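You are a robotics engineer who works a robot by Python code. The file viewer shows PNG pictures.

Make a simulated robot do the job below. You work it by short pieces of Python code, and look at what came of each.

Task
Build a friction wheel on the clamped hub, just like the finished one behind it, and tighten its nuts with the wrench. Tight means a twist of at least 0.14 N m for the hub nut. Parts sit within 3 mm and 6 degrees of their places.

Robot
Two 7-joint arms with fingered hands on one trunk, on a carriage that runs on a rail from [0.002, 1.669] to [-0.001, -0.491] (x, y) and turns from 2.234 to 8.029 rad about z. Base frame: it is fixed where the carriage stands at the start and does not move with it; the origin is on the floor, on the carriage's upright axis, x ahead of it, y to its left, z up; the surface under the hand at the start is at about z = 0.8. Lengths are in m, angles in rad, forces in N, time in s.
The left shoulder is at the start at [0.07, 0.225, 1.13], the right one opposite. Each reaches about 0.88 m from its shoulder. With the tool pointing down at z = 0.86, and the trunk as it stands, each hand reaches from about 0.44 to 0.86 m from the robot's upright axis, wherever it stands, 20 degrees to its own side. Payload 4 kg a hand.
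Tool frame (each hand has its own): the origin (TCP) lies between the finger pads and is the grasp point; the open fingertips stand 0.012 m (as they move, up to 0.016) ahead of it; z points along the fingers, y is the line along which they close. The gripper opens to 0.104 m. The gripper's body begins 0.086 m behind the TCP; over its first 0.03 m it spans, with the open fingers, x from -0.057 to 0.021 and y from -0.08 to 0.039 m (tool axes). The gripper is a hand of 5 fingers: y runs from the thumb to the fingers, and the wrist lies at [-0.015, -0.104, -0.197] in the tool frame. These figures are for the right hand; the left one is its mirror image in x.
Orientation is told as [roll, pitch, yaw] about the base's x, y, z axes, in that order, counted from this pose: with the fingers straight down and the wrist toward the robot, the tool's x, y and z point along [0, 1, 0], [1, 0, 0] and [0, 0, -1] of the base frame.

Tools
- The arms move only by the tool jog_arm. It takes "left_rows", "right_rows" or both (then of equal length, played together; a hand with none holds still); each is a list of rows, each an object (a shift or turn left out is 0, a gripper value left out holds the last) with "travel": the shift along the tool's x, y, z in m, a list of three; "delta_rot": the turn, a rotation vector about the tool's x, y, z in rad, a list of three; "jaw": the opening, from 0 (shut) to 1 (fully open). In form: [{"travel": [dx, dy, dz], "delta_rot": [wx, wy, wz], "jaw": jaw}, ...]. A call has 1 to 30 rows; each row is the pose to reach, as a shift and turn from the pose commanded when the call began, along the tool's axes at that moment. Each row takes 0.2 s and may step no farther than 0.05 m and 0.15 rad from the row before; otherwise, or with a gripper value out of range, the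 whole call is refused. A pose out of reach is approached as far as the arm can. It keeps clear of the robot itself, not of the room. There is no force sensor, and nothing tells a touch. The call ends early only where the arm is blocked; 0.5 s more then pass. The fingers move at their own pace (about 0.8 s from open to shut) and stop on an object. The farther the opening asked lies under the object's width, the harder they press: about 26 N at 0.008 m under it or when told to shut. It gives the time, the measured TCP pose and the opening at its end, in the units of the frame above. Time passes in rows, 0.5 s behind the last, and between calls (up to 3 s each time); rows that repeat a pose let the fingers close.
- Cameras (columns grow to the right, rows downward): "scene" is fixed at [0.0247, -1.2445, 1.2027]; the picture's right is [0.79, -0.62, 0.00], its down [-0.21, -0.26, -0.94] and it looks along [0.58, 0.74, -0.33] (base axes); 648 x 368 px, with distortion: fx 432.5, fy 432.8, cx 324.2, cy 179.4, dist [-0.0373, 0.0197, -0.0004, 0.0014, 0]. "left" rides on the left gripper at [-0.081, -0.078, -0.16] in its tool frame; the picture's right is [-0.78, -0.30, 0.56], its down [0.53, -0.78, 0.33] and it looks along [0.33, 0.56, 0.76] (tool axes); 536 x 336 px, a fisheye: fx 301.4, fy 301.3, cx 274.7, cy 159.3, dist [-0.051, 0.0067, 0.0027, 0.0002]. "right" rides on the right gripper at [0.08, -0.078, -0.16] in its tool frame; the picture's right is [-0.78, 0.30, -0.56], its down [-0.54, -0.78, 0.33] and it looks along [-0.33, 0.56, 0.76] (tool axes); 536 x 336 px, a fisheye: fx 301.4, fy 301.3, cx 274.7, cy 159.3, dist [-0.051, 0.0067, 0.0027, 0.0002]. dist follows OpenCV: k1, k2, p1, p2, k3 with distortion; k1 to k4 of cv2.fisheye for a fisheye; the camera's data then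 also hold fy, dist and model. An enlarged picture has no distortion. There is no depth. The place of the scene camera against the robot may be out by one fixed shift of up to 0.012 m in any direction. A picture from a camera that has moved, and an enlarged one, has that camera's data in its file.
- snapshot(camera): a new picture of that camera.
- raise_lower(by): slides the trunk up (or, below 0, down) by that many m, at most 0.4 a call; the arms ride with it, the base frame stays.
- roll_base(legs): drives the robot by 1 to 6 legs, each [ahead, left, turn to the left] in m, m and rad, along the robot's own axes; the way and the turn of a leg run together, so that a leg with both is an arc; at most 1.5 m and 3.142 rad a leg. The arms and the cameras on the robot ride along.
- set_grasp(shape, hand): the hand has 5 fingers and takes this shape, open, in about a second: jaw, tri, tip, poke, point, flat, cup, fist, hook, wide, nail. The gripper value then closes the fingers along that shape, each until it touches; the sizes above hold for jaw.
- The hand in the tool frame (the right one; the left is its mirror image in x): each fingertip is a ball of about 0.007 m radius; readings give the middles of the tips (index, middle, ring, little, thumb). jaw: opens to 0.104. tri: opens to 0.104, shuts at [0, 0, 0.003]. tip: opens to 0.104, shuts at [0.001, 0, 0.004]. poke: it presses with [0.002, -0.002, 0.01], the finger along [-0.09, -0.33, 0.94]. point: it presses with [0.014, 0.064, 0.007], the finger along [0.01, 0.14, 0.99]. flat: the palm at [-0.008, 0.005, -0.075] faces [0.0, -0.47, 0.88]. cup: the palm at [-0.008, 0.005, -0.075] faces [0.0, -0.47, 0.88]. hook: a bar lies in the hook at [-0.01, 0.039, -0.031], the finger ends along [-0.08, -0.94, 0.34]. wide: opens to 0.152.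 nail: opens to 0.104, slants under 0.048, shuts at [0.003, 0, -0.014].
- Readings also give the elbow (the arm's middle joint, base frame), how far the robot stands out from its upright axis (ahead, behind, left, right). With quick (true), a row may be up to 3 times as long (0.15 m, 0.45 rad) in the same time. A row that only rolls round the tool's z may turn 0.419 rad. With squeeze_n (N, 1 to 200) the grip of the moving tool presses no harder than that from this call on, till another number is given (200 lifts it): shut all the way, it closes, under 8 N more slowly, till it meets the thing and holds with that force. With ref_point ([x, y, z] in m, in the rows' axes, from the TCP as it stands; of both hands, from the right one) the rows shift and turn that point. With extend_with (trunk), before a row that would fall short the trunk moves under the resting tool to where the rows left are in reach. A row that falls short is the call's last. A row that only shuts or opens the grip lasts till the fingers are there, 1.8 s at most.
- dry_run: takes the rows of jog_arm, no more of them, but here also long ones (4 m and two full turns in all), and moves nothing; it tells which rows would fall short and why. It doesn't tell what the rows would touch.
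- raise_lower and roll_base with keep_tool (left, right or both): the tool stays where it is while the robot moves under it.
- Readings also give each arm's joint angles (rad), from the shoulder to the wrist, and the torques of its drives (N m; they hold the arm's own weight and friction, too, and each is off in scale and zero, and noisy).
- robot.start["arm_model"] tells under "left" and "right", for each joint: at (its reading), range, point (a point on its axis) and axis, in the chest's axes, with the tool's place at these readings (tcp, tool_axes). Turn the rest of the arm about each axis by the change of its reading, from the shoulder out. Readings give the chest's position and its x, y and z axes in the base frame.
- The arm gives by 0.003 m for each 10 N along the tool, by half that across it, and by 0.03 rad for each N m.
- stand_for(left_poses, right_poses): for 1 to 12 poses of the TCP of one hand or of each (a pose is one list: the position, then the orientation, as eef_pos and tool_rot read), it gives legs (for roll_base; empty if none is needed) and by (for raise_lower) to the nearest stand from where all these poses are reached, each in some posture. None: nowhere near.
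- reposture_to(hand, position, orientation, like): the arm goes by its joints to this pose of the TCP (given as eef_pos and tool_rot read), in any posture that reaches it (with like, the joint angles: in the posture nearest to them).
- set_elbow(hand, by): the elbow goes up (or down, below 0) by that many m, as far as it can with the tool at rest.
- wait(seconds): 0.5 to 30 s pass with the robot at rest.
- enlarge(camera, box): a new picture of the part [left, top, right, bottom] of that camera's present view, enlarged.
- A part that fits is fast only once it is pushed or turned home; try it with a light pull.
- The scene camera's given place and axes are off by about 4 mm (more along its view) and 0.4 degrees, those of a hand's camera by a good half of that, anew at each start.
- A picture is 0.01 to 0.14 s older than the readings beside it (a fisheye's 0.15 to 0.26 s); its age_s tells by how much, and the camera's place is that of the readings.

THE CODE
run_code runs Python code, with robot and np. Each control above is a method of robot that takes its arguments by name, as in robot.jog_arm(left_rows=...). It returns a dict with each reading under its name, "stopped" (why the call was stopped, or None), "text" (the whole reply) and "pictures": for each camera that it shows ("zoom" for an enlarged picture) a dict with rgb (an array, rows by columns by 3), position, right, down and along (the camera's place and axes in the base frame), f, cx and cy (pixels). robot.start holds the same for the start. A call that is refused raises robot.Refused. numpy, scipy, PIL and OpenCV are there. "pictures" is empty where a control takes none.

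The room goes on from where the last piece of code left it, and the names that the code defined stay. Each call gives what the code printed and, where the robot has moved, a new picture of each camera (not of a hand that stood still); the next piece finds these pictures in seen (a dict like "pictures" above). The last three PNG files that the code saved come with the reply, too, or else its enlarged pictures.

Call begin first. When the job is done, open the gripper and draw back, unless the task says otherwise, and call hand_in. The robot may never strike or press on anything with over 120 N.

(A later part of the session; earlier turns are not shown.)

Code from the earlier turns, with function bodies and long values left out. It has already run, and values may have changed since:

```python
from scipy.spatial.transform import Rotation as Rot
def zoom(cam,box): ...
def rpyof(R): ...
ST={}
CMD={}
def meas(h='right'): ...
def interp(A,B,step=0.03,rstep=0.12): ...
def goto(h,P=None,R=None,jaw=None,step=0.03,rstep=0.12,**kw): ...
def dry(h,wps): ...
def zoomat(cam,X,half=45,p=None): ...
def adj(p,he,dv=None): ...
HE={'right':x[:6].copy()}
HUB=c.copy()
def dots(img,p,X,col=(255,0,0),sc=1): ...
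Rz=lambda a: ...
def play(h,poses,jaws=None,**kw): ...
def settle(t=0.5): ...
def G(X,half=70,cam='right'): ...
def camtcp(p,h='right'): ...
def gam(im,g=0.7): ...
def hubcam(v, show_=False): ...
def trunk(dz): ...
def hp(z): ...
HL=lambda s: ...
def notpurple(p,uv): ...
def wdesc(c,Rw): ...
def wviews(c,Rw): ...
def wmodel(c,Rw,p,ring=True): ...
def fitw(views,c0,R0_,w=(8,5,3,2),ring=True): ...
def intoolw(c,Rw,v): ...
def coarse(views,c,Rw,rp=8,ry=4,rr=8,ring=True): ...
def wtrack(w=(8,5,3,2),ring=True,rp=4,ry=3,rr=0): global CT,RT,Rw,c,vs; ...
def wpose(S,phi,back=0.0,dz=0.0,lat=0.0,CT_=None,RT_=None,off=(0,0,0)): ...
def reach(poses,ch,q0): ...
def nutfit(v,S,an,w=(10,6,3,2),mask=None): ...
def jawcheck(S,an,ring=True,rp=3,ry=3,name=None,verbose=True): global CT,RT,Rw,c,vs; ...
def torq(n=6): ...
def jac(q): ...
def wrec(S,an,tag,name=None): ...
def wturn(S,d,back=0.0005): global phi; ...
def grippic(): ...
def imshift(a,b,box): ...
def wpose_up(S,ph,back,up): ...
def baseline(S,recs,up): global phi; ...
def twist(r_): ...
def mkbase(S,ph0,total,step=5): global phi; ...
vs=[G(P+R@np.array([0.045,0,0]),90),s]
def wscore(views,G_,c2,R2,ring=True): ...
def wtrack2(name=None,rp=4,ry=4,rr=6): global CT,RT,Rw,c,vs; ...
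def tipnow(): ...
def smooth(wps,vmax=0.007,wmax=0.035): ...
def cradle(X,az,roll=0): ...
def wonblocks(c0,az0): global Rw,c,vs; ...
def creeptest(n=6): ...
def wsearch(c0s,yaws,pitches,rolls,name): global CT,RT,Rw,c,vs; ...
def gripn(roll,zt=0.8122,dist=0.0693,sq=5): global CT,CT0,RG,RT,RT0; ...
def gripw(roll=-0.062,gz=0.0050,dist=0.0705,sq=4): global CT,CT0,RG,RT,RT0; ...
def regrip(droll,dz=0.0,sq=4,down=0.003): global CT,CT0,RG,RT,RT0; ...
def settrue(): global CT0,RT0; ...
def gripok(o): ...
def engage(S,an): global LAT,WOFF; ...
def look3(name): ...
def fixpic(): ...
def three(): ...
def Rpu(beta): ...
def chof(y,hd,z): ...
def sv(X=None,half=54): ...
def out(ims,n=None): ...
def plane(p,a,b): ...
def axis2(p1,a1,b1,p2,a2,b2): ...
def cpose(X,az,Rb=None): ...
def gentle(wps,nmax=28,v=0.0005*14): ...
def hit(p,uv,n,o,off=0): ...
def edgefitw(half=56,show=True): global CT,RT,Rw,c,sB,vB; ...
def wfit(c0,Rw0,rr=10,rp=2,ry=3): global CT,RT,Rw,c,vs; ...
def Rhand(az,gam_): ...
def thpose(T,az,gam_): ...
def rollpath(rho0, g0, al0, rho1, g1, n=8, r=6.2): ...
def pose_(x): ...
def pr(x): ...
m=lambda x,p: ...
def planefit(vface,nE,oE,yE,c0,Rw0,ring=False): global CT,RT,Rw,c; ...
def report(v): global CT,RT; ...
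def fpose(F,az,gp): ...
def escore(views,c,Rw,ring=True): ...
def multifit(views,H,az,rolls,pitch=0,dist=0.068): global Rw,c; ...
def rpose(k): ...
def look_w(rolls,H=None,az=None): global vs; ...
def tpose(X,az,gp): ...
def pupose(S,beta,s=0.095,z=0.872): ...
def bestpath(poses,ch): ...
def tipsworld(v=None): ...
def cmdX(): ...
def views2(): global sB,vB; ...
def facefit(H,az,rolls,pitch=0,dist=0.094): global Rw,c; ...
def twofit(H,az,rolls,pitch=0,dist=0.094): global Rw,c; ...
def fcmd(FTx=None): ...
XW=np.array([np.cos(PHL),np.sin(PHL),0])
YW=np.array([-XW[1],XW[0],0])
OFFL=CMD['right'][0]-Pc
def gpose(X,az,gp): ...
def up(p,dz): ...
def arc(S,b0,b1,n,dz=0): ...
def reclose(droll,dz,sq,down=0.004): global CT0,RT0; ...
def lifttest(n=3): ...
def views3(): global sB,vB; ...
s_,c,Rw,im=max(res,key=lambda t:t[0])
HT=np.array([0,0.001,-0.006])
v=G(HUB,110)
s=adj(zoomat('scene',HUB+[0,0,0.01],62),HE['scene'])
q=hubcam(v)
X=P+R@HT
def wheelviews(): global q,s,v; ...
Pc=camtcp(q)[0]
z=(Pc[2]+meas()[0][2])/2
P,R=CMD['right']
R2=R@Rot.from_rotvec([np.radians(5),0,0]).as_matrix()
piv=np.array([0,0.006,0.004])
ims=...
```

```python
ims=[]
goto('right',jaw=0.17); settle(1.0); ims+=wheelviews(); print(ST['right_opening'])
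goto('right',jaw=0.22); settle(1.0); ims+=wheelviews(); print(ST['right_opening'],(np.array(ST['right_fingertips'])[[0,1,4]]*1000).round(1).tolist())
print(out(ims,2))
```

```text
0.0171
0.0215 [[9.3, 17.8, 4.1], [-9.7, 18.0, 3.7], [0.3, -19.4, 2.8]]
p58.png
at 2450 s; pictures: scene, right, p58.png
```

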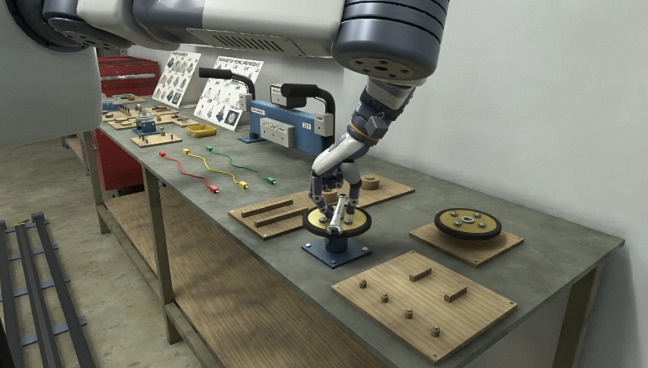

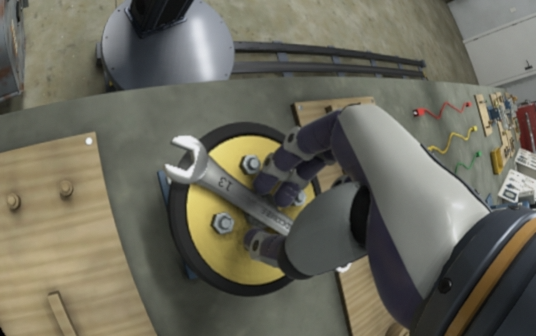

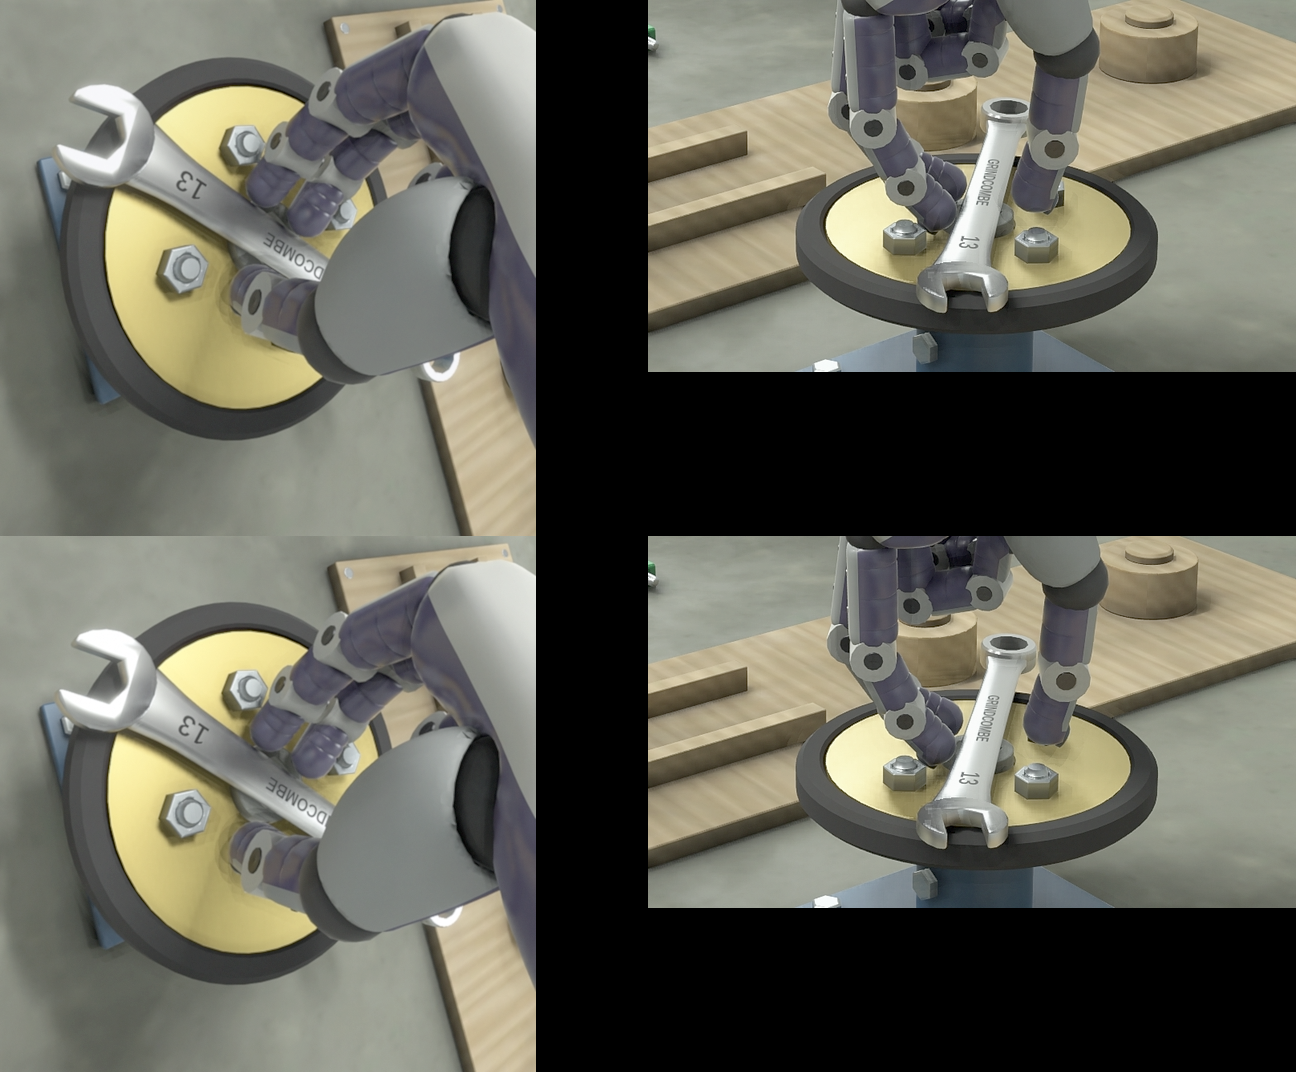

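```python
P,R=CMD['right']; goto('right',P+[0,0,0.02],R,step=0.005)
Xr=HUB-XW*0.082; goto('right',[Xr[0]+OFFL[0],Xr[1]+OFFL[1],0.902],Rhand(225,3),step=0.012,rstep=0.05,jaw=0.33); settle()
def onwheel(c0,az,pitch=0):
    global c,Rw,vs
    Rw0=Rz(np.radians(az))@Rot.from_rotvec([0,-np.radians(pitch),0]).as_matrix(); c0=np.array(c0)
    v=G(c0-Rw0[:,0]*0.05,110); v=hubcam(v); vs=[v,adj(zoomat('scene',c0-Rw0[:,0]*0.06,50),HE['scene'])]
    c,Rw=coarse(vs,c0,Rw0,2,4,0); c,Rw,ims,d=fitw(vs,c,Rw,w=(12,8,5,3,2)); report(vs[0]); print('skew',round(d*1e3,1),'jaw along/lat',((c-HUB)@XW*1e3).round(1),((c-HUB)@YW*1e3).round(1),'hubshift',v['shift']); return ims
ims=onwheel(HUB+XW*0.069+[0,0,0.0],223); print(out(ims))
```

```text
c [ 0.4424 -0.7387  0.877 ] yaw -136.4 pitch(head up) -0.1 roll(+Y up) -1.4 handle [ 0.4898 -0.6899  0.8742] 
 tips in wrench [[-137.6, -26.2, 22.1], [-154.1, -26.4, 21.5], [-147.8, 22.7, 22.3]] 0.0326
skew 0.3 jaw along/lat 65.8 1.9 hubshift [ 0.0006 -0.0015 -0.0004]
p59.png
at 2453 s; pictures: scene, right, p59.png
```

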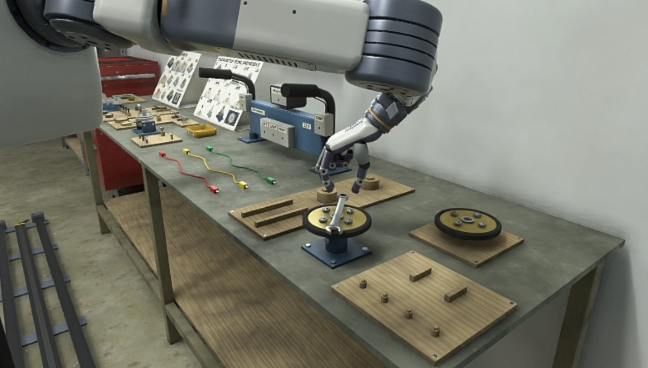

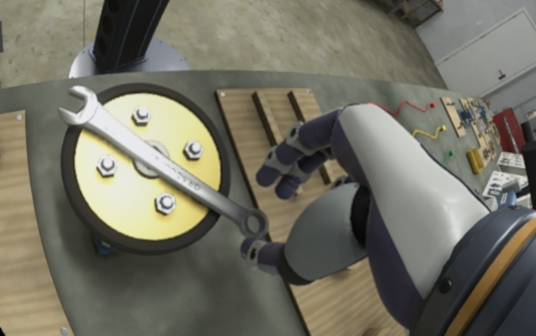

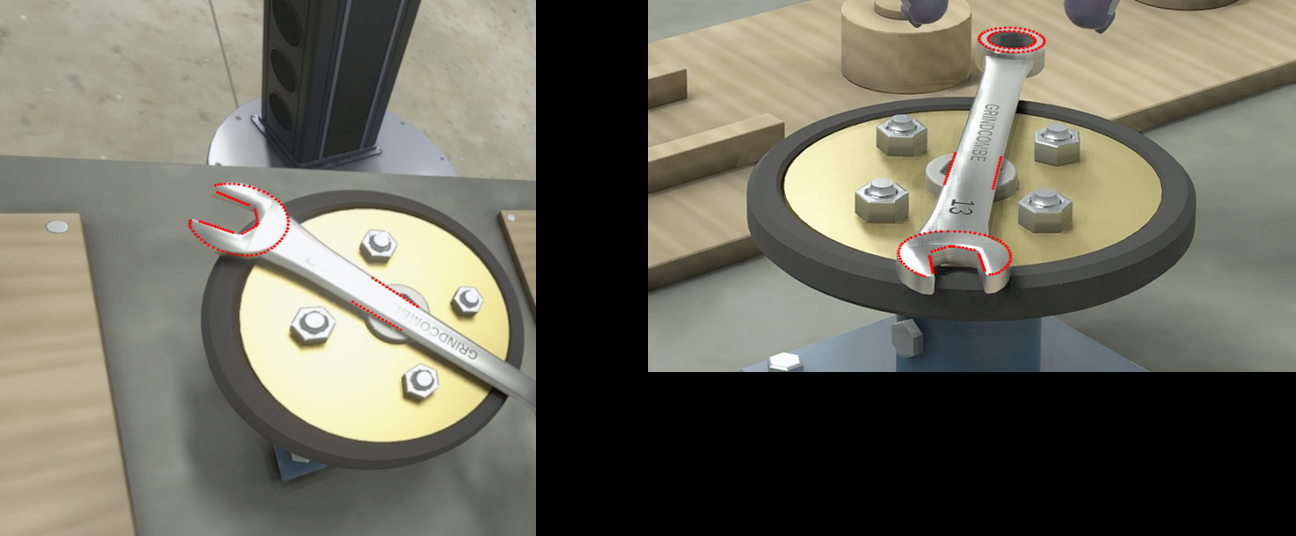

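```python
Xring=c+Rw@np.array([-0.1522,-0.0022,-0.003]); Pc,Rc_=camtcp(vs[0]); off=CMD['right'][0]-Pc; print(Xring,off)
Rg=Rhand(223.6,3); Pg=Xring-Rg@np.array([0,-0.001,0.0036])+off
goto('right',Pg+[0,0,0.012],Rg,step=0.004); goto('right',Pg,Rg,step=0.003); settle()
ims=onwheel(c,223.6); print(out(ims+[gam(zoom('right',[215,150,315,250])['rgb'])]))
```

```text
[ 0.5511 -0.6322  0.8744] [0.0046 0.0016 0.0022]
c [ 0.4422 -0.7388  0.877 ] yaw -136.4 pitch(head up) -0.2 roll(+Y up) -1.8 handle [ 0.4896 -0.69    0.8743] 
 tips in wrench [[-144.1, -24.2, 1.2], [-160.6, -24.0, 0.6], [-153.1, 24.9, 1.6]] 0.0326
skew 0.3 jaw along/lat 66.0 1.8 hubshift [ 0.0006 -0.0021 -0.0006]
p60.png
at 2456 s; pictures: scene, right, p60.png
```

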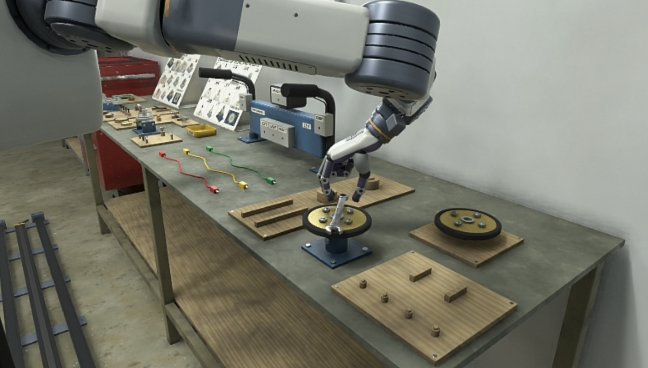

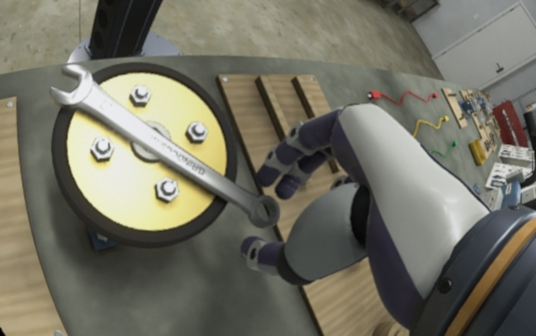

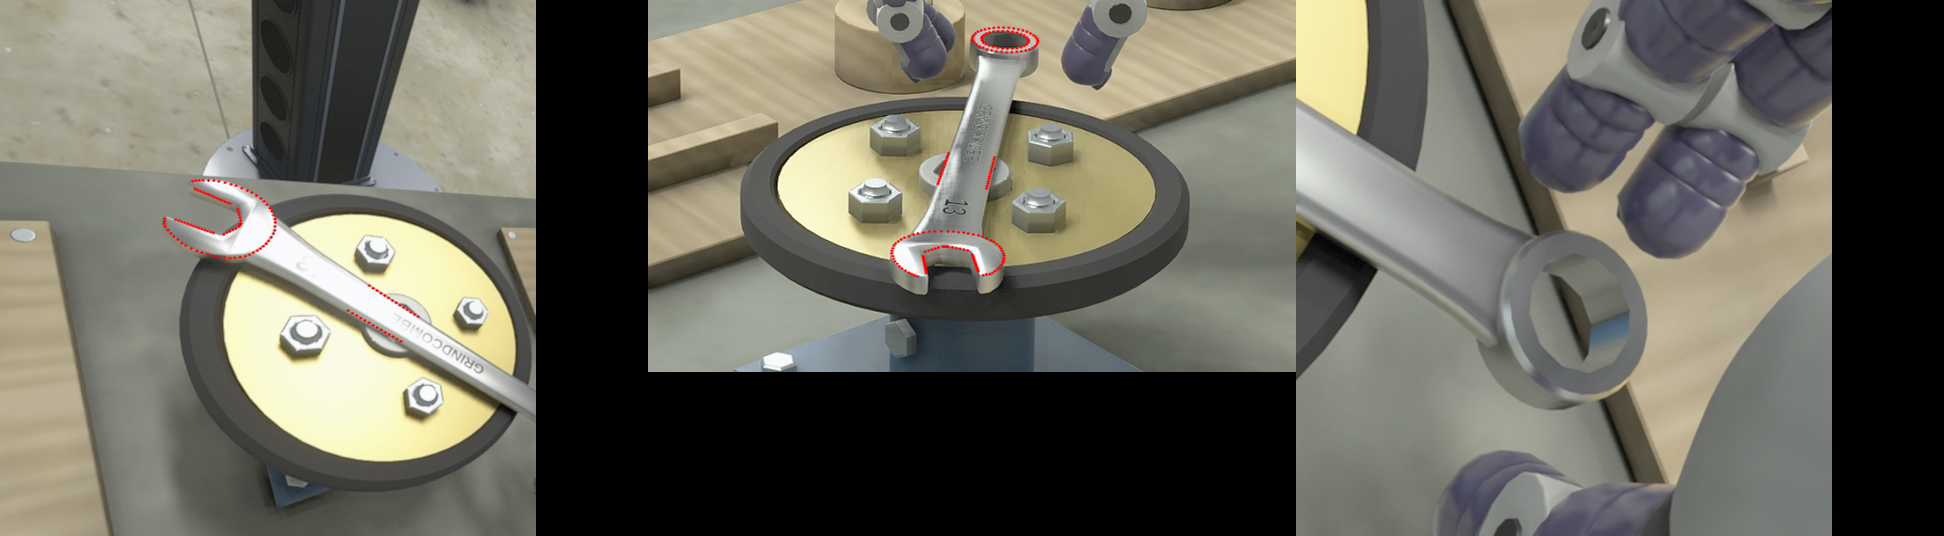

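```python
trunk(-0.0006); goto('right',jaw=0.23); settle(); goto('right',jaw=0.0,squeeze_n=5); settle(1.0); print(ST['right_opening'])
ims=onwheel(c,223.6)[1:]
P,R=CMD['right']; goto('right',P-XW*0.020+[0,0,-0.0012],R,step=0.002); settle(); ims+=onwheel(c-XW*0.020,np.degrees(np.arctan2(Rw[1,0],Rw[0,0]))); print(out(ims))
```

```text
0.0147
c [ 0.4422 -0.7386  0.877 ] yaw -136.3 pitch(head up) -0.1 roll(+Y up) -1.6 handle [ 0.4896 -0.6897  0.8743] 
 tips in wrench [[-143.9, -15.7, 0.8], [-162.4, -12.8, 1.2], [-153.0, 16.1, -0.8]] 0.0147
skew 0.5 jaw along/lat 65.7 1.6 hubshift [ 0.0006 -0.0006  0.0004]
c [ 0.461  -0.7294  0.8774] yaw -132.3 pitch(head up) -0.0 roll(+Y up) 0.3 handle [ 0.5049 -0.6774  0.8744] 
 tips in wrench [[-146.1, -11.3, 0.2], [-163.3, -7.9, 0.4], [-151.8, 19.0, 0.5]] 0.0154
skew 1.0 jaw along/lat 46.0 8.4 hubshift [ 0.0009 -0.0019  0.0006]
p61.png
at 2464 s; pictures: scene, right, p61.png
```

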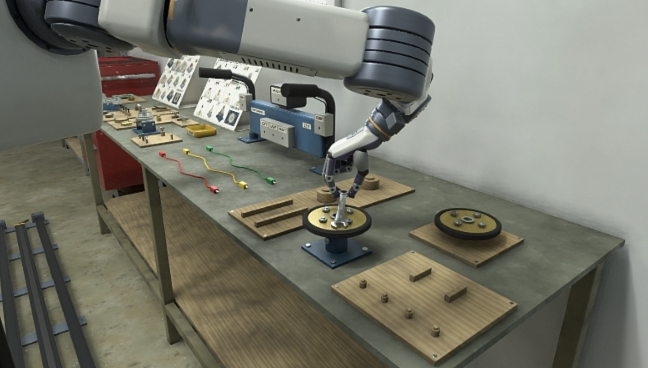

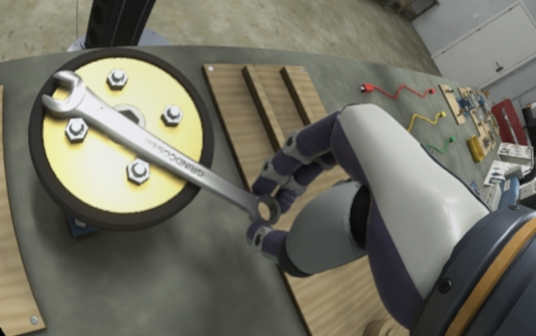

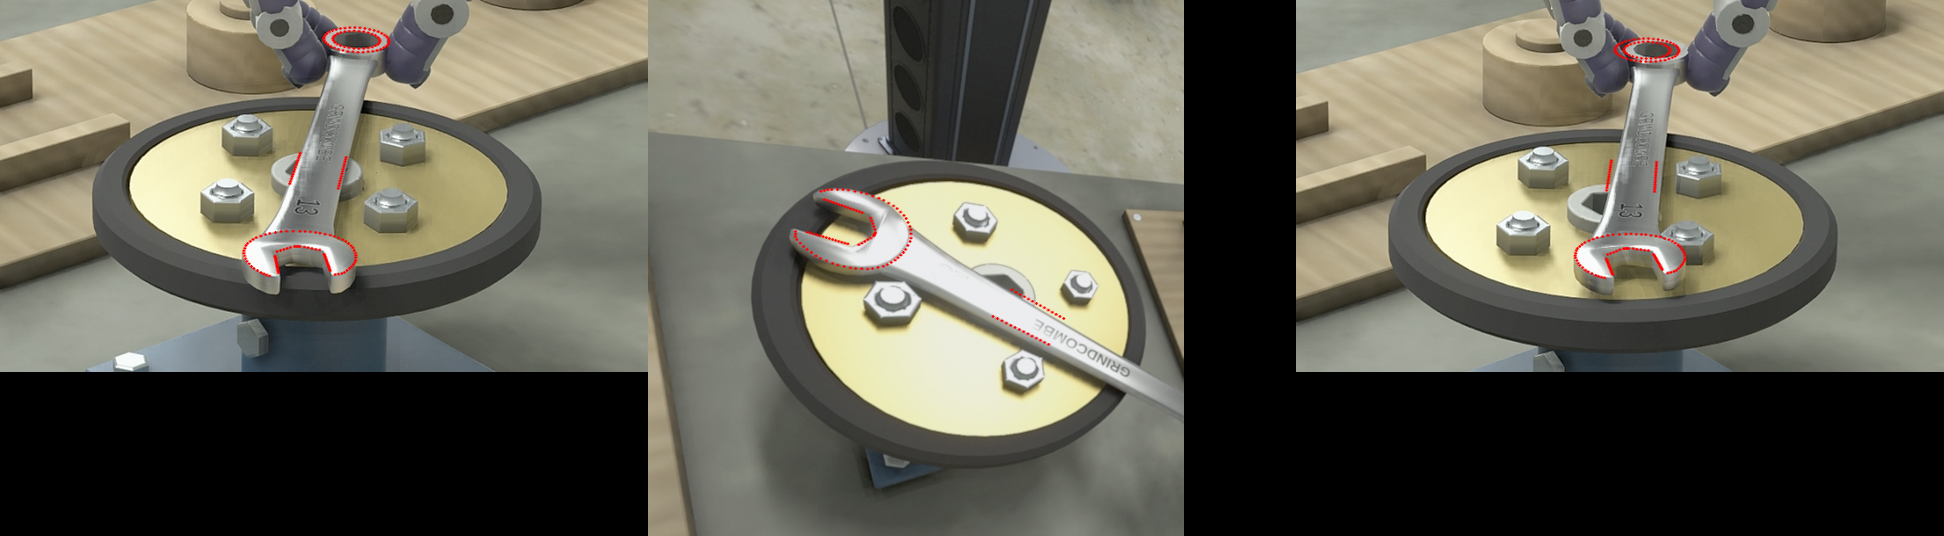

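```python
def dragstep(d,dyaw,dz=0):
    P,R=CMD['right']; goto('right',P-XW*d+[0,0,dz],Rz(np.radians(dyaw))@R,step=0.001,rstep=0.01); settle()
    az=np.degrees(np.arctan2(Rw[1,0],Rw[0,0])); c0=c-XW*d+YW*np.radians(dyaw)*0.152*0.6; return onwheel(c0,az+dyaw*0.6)
ims=dragstep(0.007,-3.0,-0.0006); print(out(ims))
```

```text
c [ 0.4644 -0.7242  0.8779] yaw -132.9 pitch(head up) 0.6 roll(+Y up) 0.1 handle [ 0.5088 -0.6727  0.8743] 
 tips in wrench [[-147.0, -11.4, -0.1], [-164.0, -7.2, 0.2], [-151.3, 19.2, 0.4]] 0.0154
skew 1.1 jaw along/lat 39.9 7.2 hubshift [ 0.0012 -0.0018 -0.0005]
p62.png
at 2466 s; pictures: scene, right, p62.png
```

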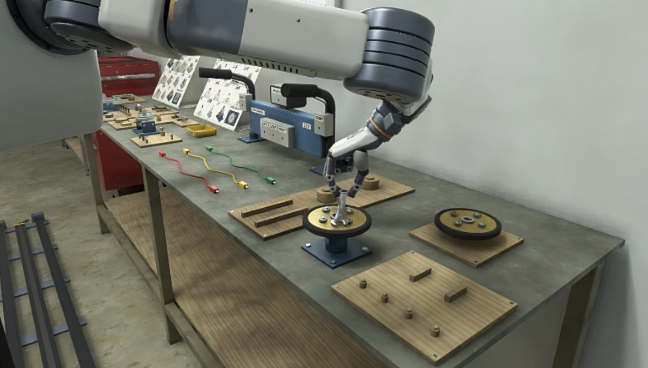

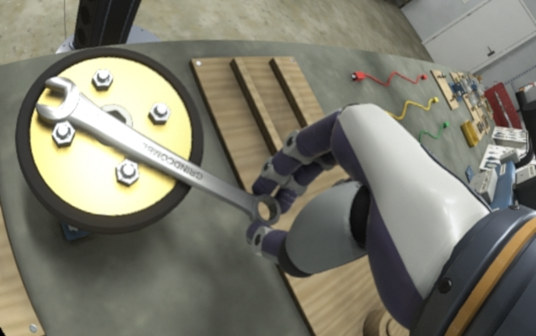

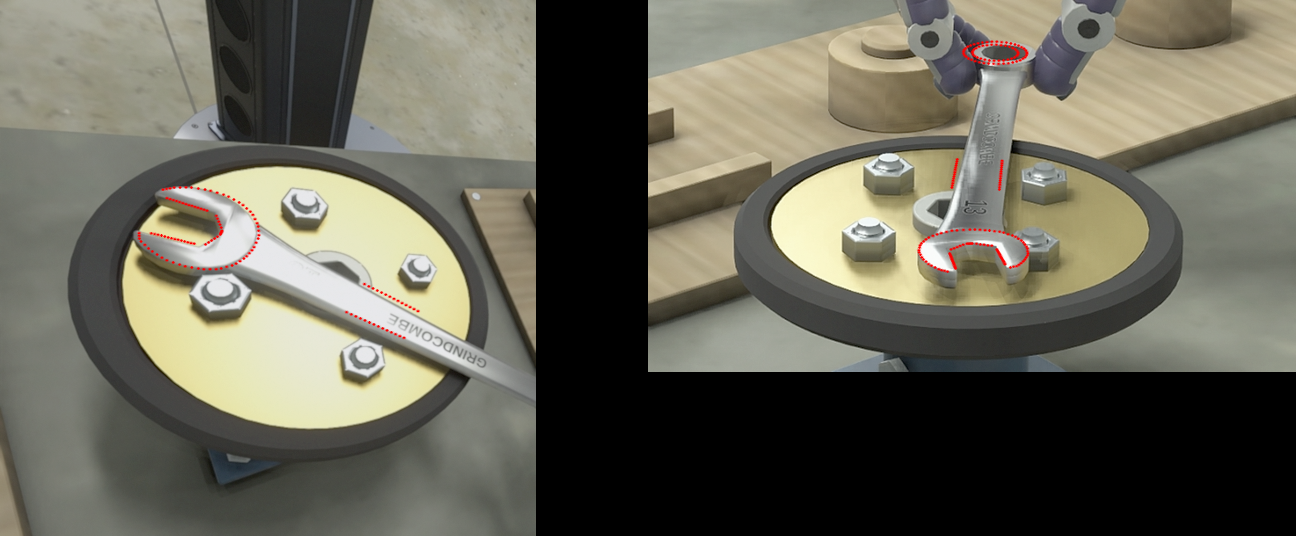

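```python
P,R=CMD['right']; goto('right',P+YW*0.004,Rz(np.radians(-4))@R,step=0.001,rstep=0.01); settle(); onwheel(c-YW*0.003,224.5)
ims=dragstep(0.0045,-1.0,-0.0006); ims=dragstep(0.004,0,-0.0004); print(out(ims))
```

```text
c [ 0.4629 -0.722   0.8781] yaw -135.4 pitch(head up) 0.8 roll(+Y up) 0.2 handle [ 0.5095 -0.6724  0.8742] 
 tips in wrench [[-147.8, -11.4, 0.2], [-164.7, -6.7, 0.8], [-151.3, 19.3, 0.7]] 0.0153
skew 1.0 jaw along/lat 39.4 4.5 hubshift [ 0.0012 -0.0015 -0.0011]
c [ 0.4645 -0.7169  0.8781] yaw -137.3 pitch(head up) 0.8 roll(+Y up) 0.4 handle [ 0.5127 -0.6689  0.8742] 
 tips in wrench [[-147.7, -14.3, 0.1], [-163.6, -8.6, 0.4], [-152.1, 16.6, -0.1]] 0.0149
skew 0.9 jaw along/lat 34.7 2.0 hubshift [ 0.0014 -0.0008  0.0003]
c [ 0.4667 -0.714   0.8781] yaw -138.8 pitch(head up) 1.0 roll(+Y up) -2.7 handle [ 0.5161 -0.6673  0.874 ] 
 tips in wrench [[-147.1, -17.3, -0.6], [-163.9, -12.5, 0.9], [-152.4, 13.4, 0.8]] 0.0133
skew 0.4 jaw along/lat 31.1 1.6 hubshift [ 0.0008 -0.0009 -0.0003]
p63.png
at 2472 s; pictures: scene, right, p63.png
```

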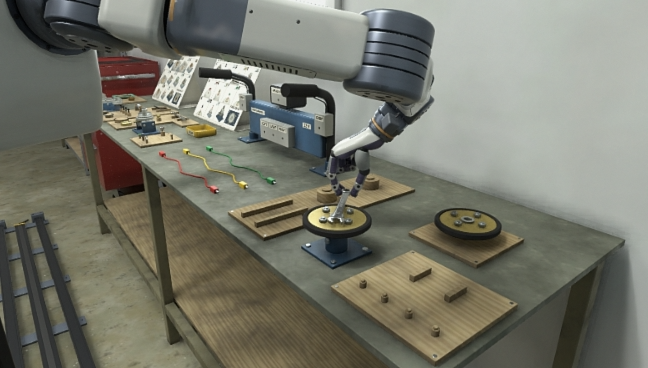

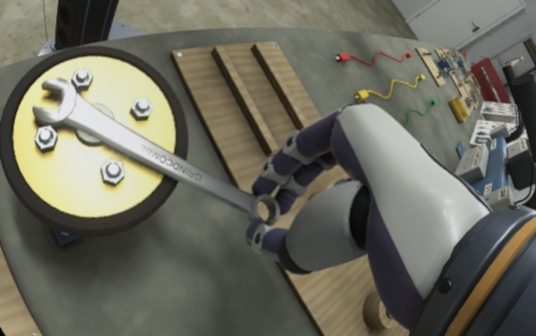

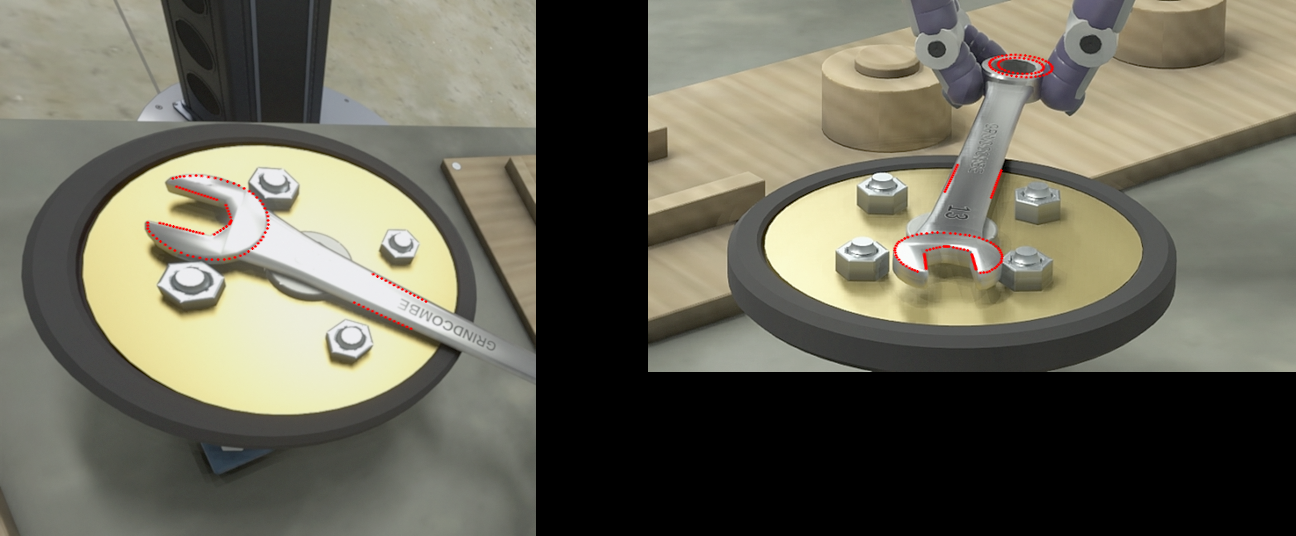

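```python
trunk(-0.0015); settle(); goto('right',jaw=0.22,squeeze_n=200); settle(); goto('right',jaw=0.33); settle(); ims=onwheel(c,221.2,1.5)
P,R=CMD['right']; goto('right',P+[0,0,0.03],R,step=0.008); settle(); ims=onwheel(c,221.2,1.8); cL,RwL=c.copy(),Rw.copy(); print(out(ims))
```

```text
c [ 0.4667 -0.7138  0.8794] yaw -137.9 pitch(head up) 2.9 roll(+Y up) -2.5 handle [ 0.5151 -0.6663  0.8731] 
 tips in wrench [[-147.7, -24.1, 0.6], [-164.4, -21.7, 2.3], [-152.0, 25.2, 2.5]] 0.0333
skew 0.6 jaw along/lat 30.9 1.4 hubshift [ 0.0001 -0.0008  0.0008]
c [ 0.4668 -0.7137  0.8794] yaw -137.9 pitch(head up) 2.9 roll(+Y up) -2.4 handle [ 0.5152 -0.6662  0.873 ] 
 tips in wrench [[-144.9, -25.3, 31.8], [-161.5, -22.9, 33.5], [-149.1, 24.0, 33.5]] 0.0333
skew 0.5 jaw along/lat 30.8 1.4 hubshift [ 0.001  -0.0009  0.    ]
p64.png
at 2478 s; pictures: scene, right, p64.png
```

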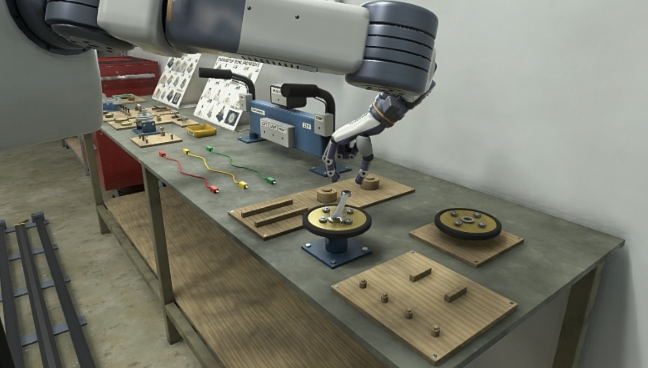

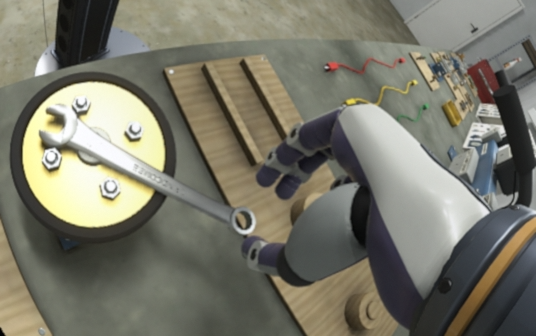

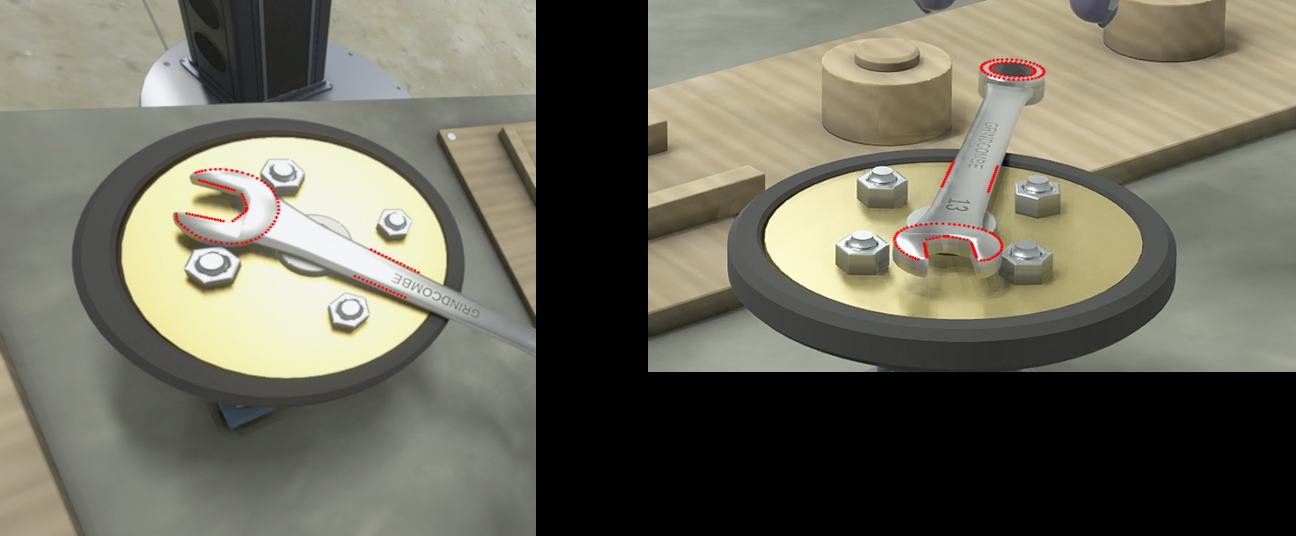

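```python
Rflat=RwL@Rot.from_rotvec([np.radians(2.1),0,0]).as_matrix(); SG=0.116
Xg=cL+Rflat@np.array([-SG,-0.0026,-0.003]); Rg=np.c_[Rflat[:,0],-Rflat[:,2],Rflat[:,1]]; print(Xg,np.linalg.det(Rg),rpyof(Rg))
Pg=Xg-Rg@np.array([0,0,0.0043]); Pa=Pg-Rg[:,2]*0.032-Rg[:,0]*0.005
P,R=CMD['right']; goto('right',[P[0],P[1],0.95],R,step=0.02,jaw=0.2)
wp=[gpose([Pa[0],Pa[1],0.95],222,g) for g in (0,22,45,67)]+[(np.array([Pa[0],Pa[1],0.95]),Rg)]
print(dry('right',wp+[(Pa,Rg),(Pg,Rg)]).split('\n')[0])
ps=[];cur=CMD['right']
for w_ in wp: ps+=interp(cur,w_,0.02,0.08); cur=w_
play('right',ps); trunk(0.06); goto('right',Pa+[0,0,0.02],Rg,step=0.015); settle(); print(ST['right_joint angles'],meas()[0],CMD['right'][0])
v=G(Xg+Rflat[:,0]*0.045,120); q=hubcam(v); s=adj(zoomat('scene',Xg,75),HE['scene']); print(q['shift'],camtcp(q)[0]); print(out([dots(gam(q['rgb']),q,wmodel(cL,RwL,q)[0]),gam(s['rgb'])]))
```

```text
[ 0.5509 -0.6342  0.8705] 1.0000000000000009 [ 1.4653  1.5197 -2.5122]
every row is in reach
[1.358, 0.44, -2.262, 1.763, 0.862, -1.758, -0.323] [ 0.5293 -0.6097  0.8892] [ 0.5302 -0.6039  0.8904]
[ 0.0008 -0.0024  0.0022] [ 0.5274 -0.6074  0.8863]
p65.png
at 2488 s; pictures: scene, right, left, p65.png
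```

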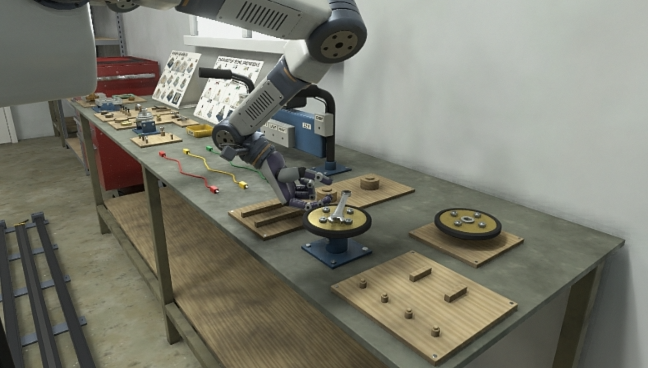

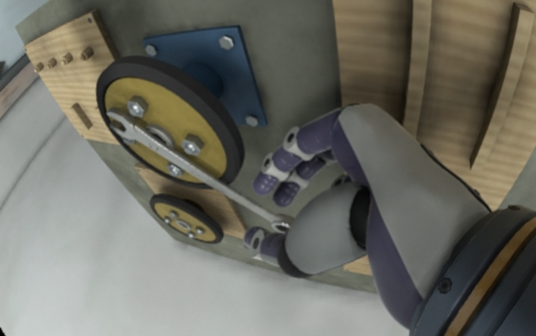

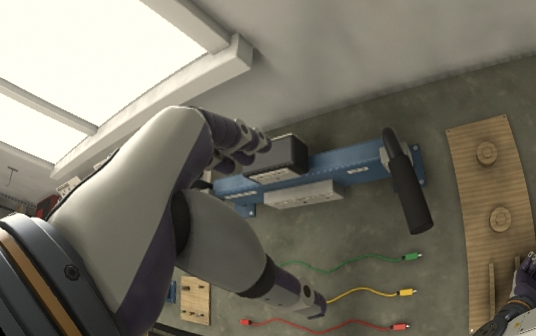

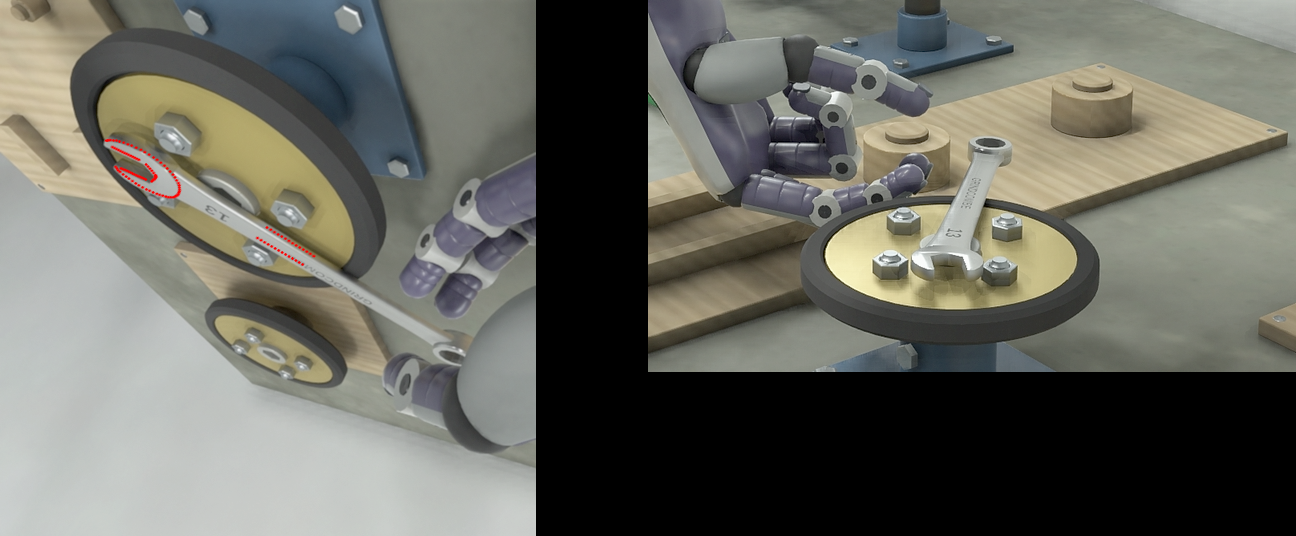

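```python
def puviews(X=None):
    global v,q,s
    P,R=meas(); v=G(P+R@np.array([0.06,0,0.004]),120); q=hubcam(v); s=adj(zoomat('scene',P+R@np.array([0.015,0,-0.005]),56),HE['scene'])
    Pc,Rc_=camtcp(q); tp=np.array(ST['right_fingertips'])[[0,1,4]]; T=Pc+tp@Rc_.T
    print('shift',q['shift'],'cam',Pc,'meas',P,'tips in wrench',(((T-cL)@Rflat-[0,-0.0026,-0.003])*1000).round(1).tolist(),'by meas',(((P+tp@R.T-cL)@Rflat-[0,-0.0026,-0.003])*1000).round(1).tolist())
    return [dots(gam(q['rgb']),q,wmodel(cL,RwL,q)[0]),dots(dots(gam(s['rgb']),s,T,(255,0,0)),s,P+tp@R.T,(0,255,0))]
off=np.array([0.0025,0.004,0.003])
goto('right',Pa+off,Rg,step=0.005); settle(); ims=puviews()
goto('right',Pg-Rg[:,2]*0.012-Rg[:,0]*0.002+off,Rg,step=0.004); settle(); ims+=puviews(); print(out(ims,2))
```

```text
shift [ 0.     -0.0026  0.0017] cam [ 0.5294 -0.6016  0.8691] meas [ 0.5307 -0.6036  0.8722] tips in wrench [[-112.0, -35.1, -19.3], [-131.2, -35.2, -19.8], [-122.2, -35.4, 16.4]] by meas [[-111.6, -32.7, -16.2], [-130.8, -32.8, -16.6], [-121.6, -33.0, 19.5]]
shift [ 0.0009 -0.0021  0.0026] cam [ 0.5402 -0.6185  0.8709] meas [ 0.5415 -0.6203  0.8728] tips in wrench [[-108.6, -15.3, -17.5], [-127.8, -15.3, -18.0], [-118.7, -15.6, 18.1]] by meas [[-108.3, -13.1, -15.6], [-127.5, -13.1, -16.1], [-118.4, -13.4, 20.0]]
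p66.png
at 2492 s; pictures: scene, right, p66.png
```

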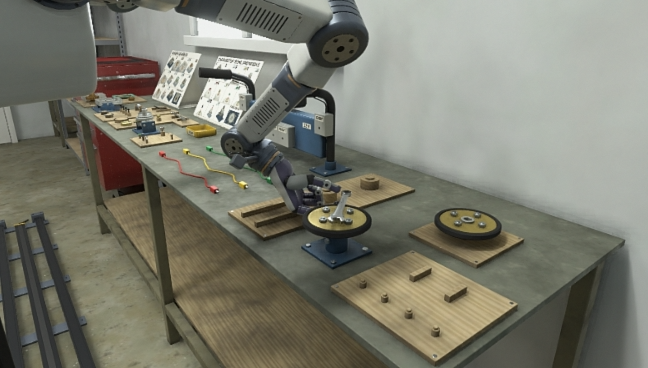

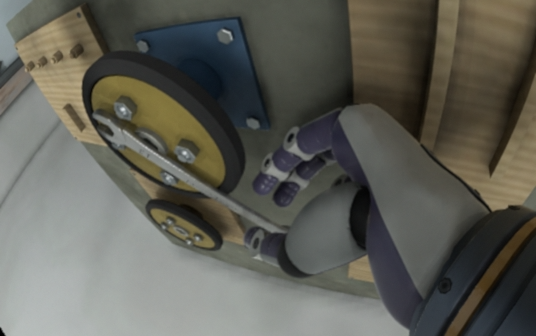

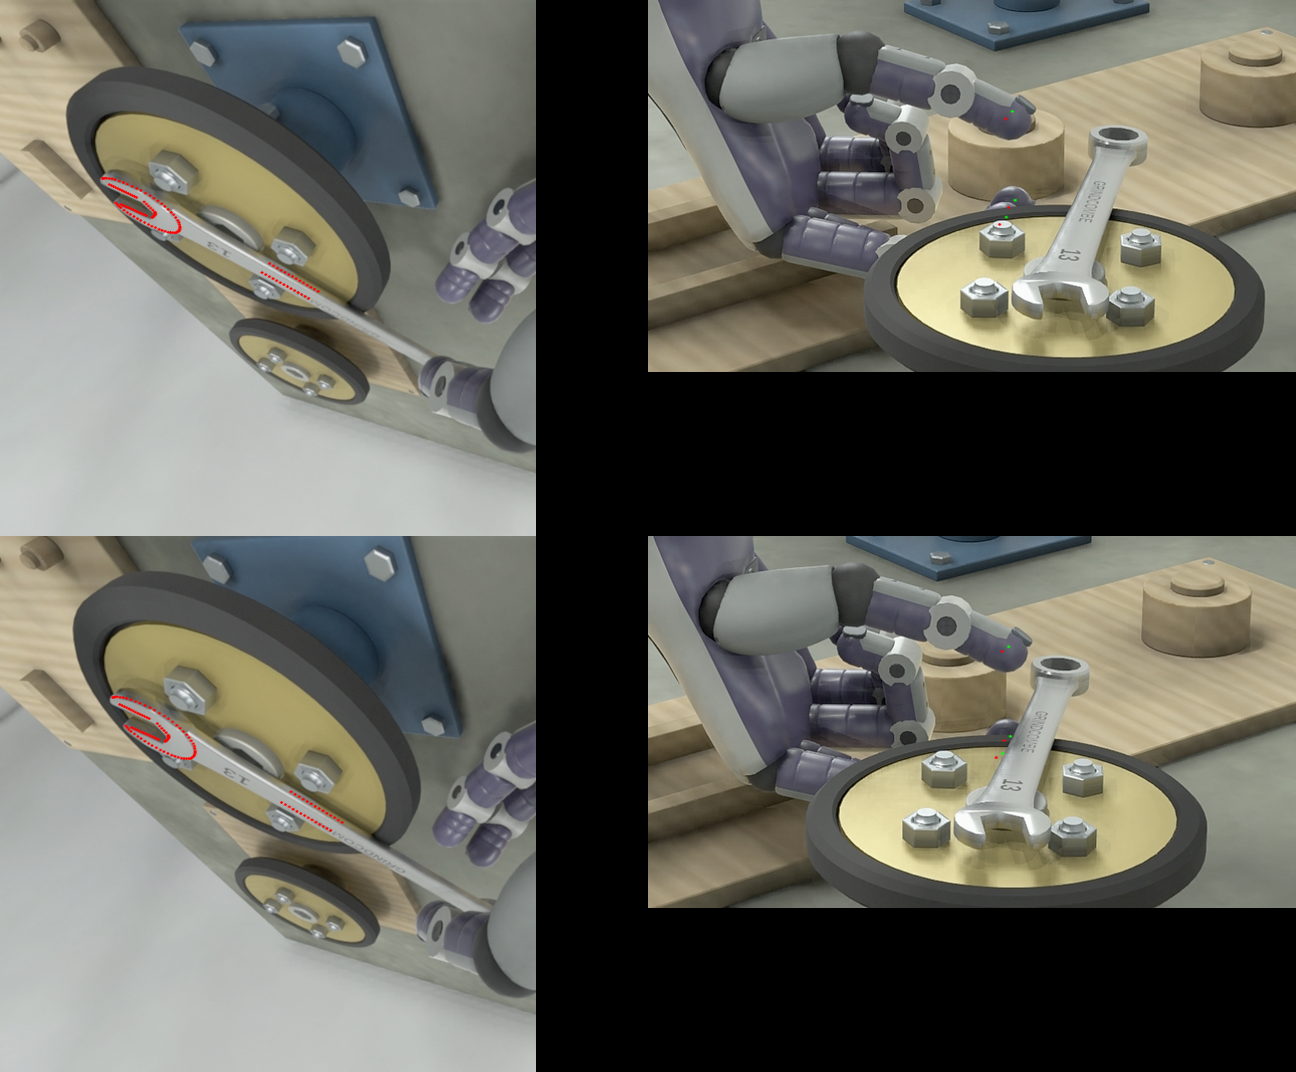

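```python
P,R=CMD['right']; goto('right',P+Rg[:,2]*0.013+Rg[:,0]*0.0015,Rg,step=0.003); settle(); goto('right',jaw=0.11); settle(); ims=puviews()
P,R=meas(); z2=adj(zoomat('scene',P,27),HE['scene']); print(out(ims+[gam(z2['rgb']),gam(zoom('right',[215,150,315,250])['rgb'])],2))
```

```text
shift [ 0.0007 -0.0011  0.0003] cam [ 0.5478 -0.6288  0.8712] meas [ 0.5502 -0.6309  0.8724] tips in wrench [[-109.9, -2.2, -11.4], [-126.1, -3.2, -10.9], [-117.8, -4.6, 10.8]] by meas [[-110.2, 0.9, -10.2], [-126.4, -0.1, -9.7], [-118.0, -1.5, 12.0]]
p67.png
at 2496 s; pictures: scene, right, p67.png
```

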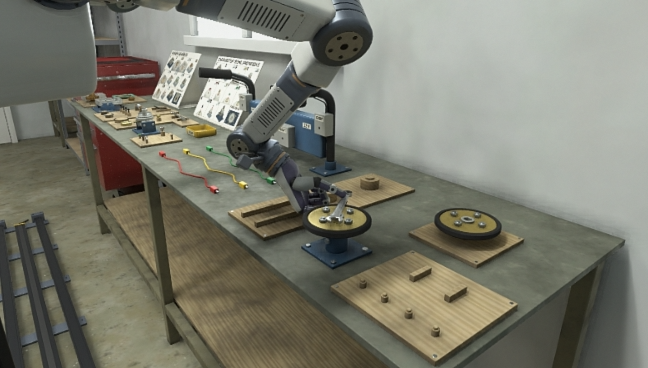

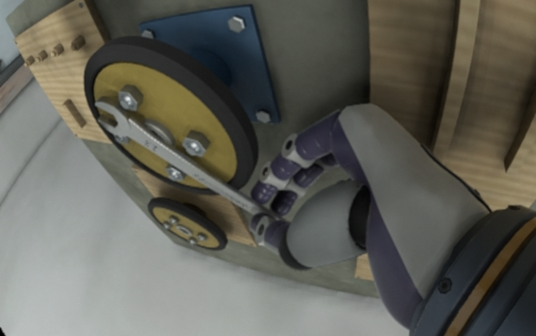

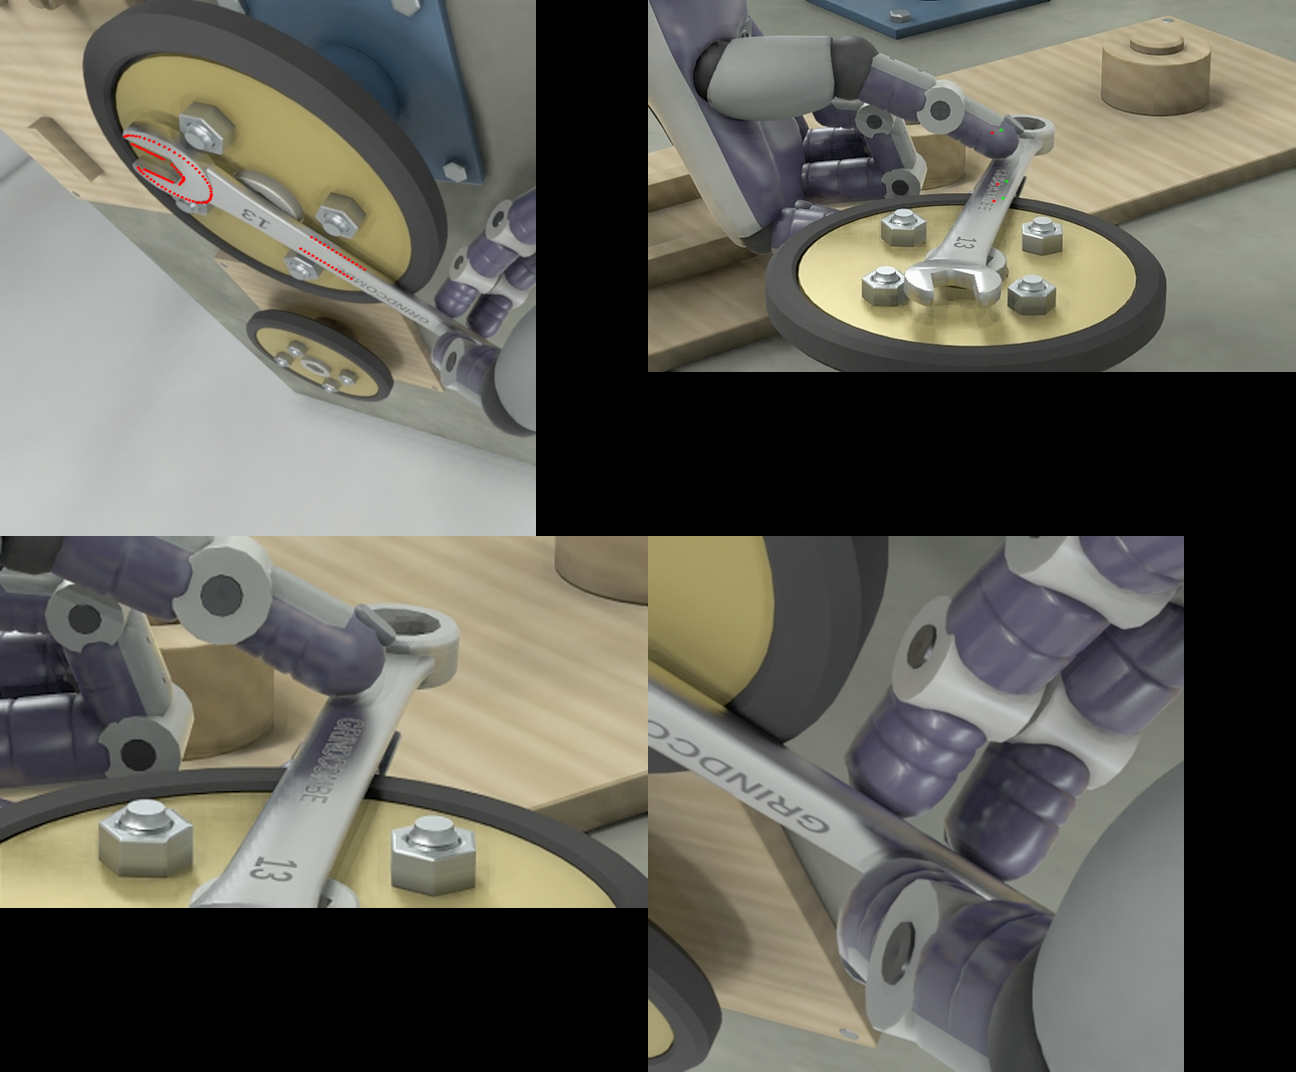

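```python
P,R=CMD['right']; piv=np.array([0,0,0.0035]); Rg=R@Rot.from_rotvec([np.radians(-4),0,0]).as_matrix()
goto('right',P+R@piv-Rg@piv+R[:,2]*0.0022,Rg,step=0.001,rstep=0.02); settle(); ims=puviews()
P,R=meas(); z2=adj(zoomat('scene',P,27),HE['scene']); print(out(ims+[gam(z2['rgb']),gam(zoom('right',[215,150,315,250])['rgb'])],2))
```

```text
shift [ 0.0011 -0.0015 -0.0002] cam [ 0.5496 -0.6301  0.8706] meas [ 0.5521 -0.6325  0.8727] tips in wrench [[-107.9, -0.8, -12.8], [-127.1, -1.0, -12.9], [-118.5, -0.9, 12.9]] by meas [[-108.0, 2.7, -10.7], [-127.2, 2.5, -10.7], [-118.6, 2.5, 15.0]]
p68.png
at 2497 s; pictures: scene, right, p68.png
```

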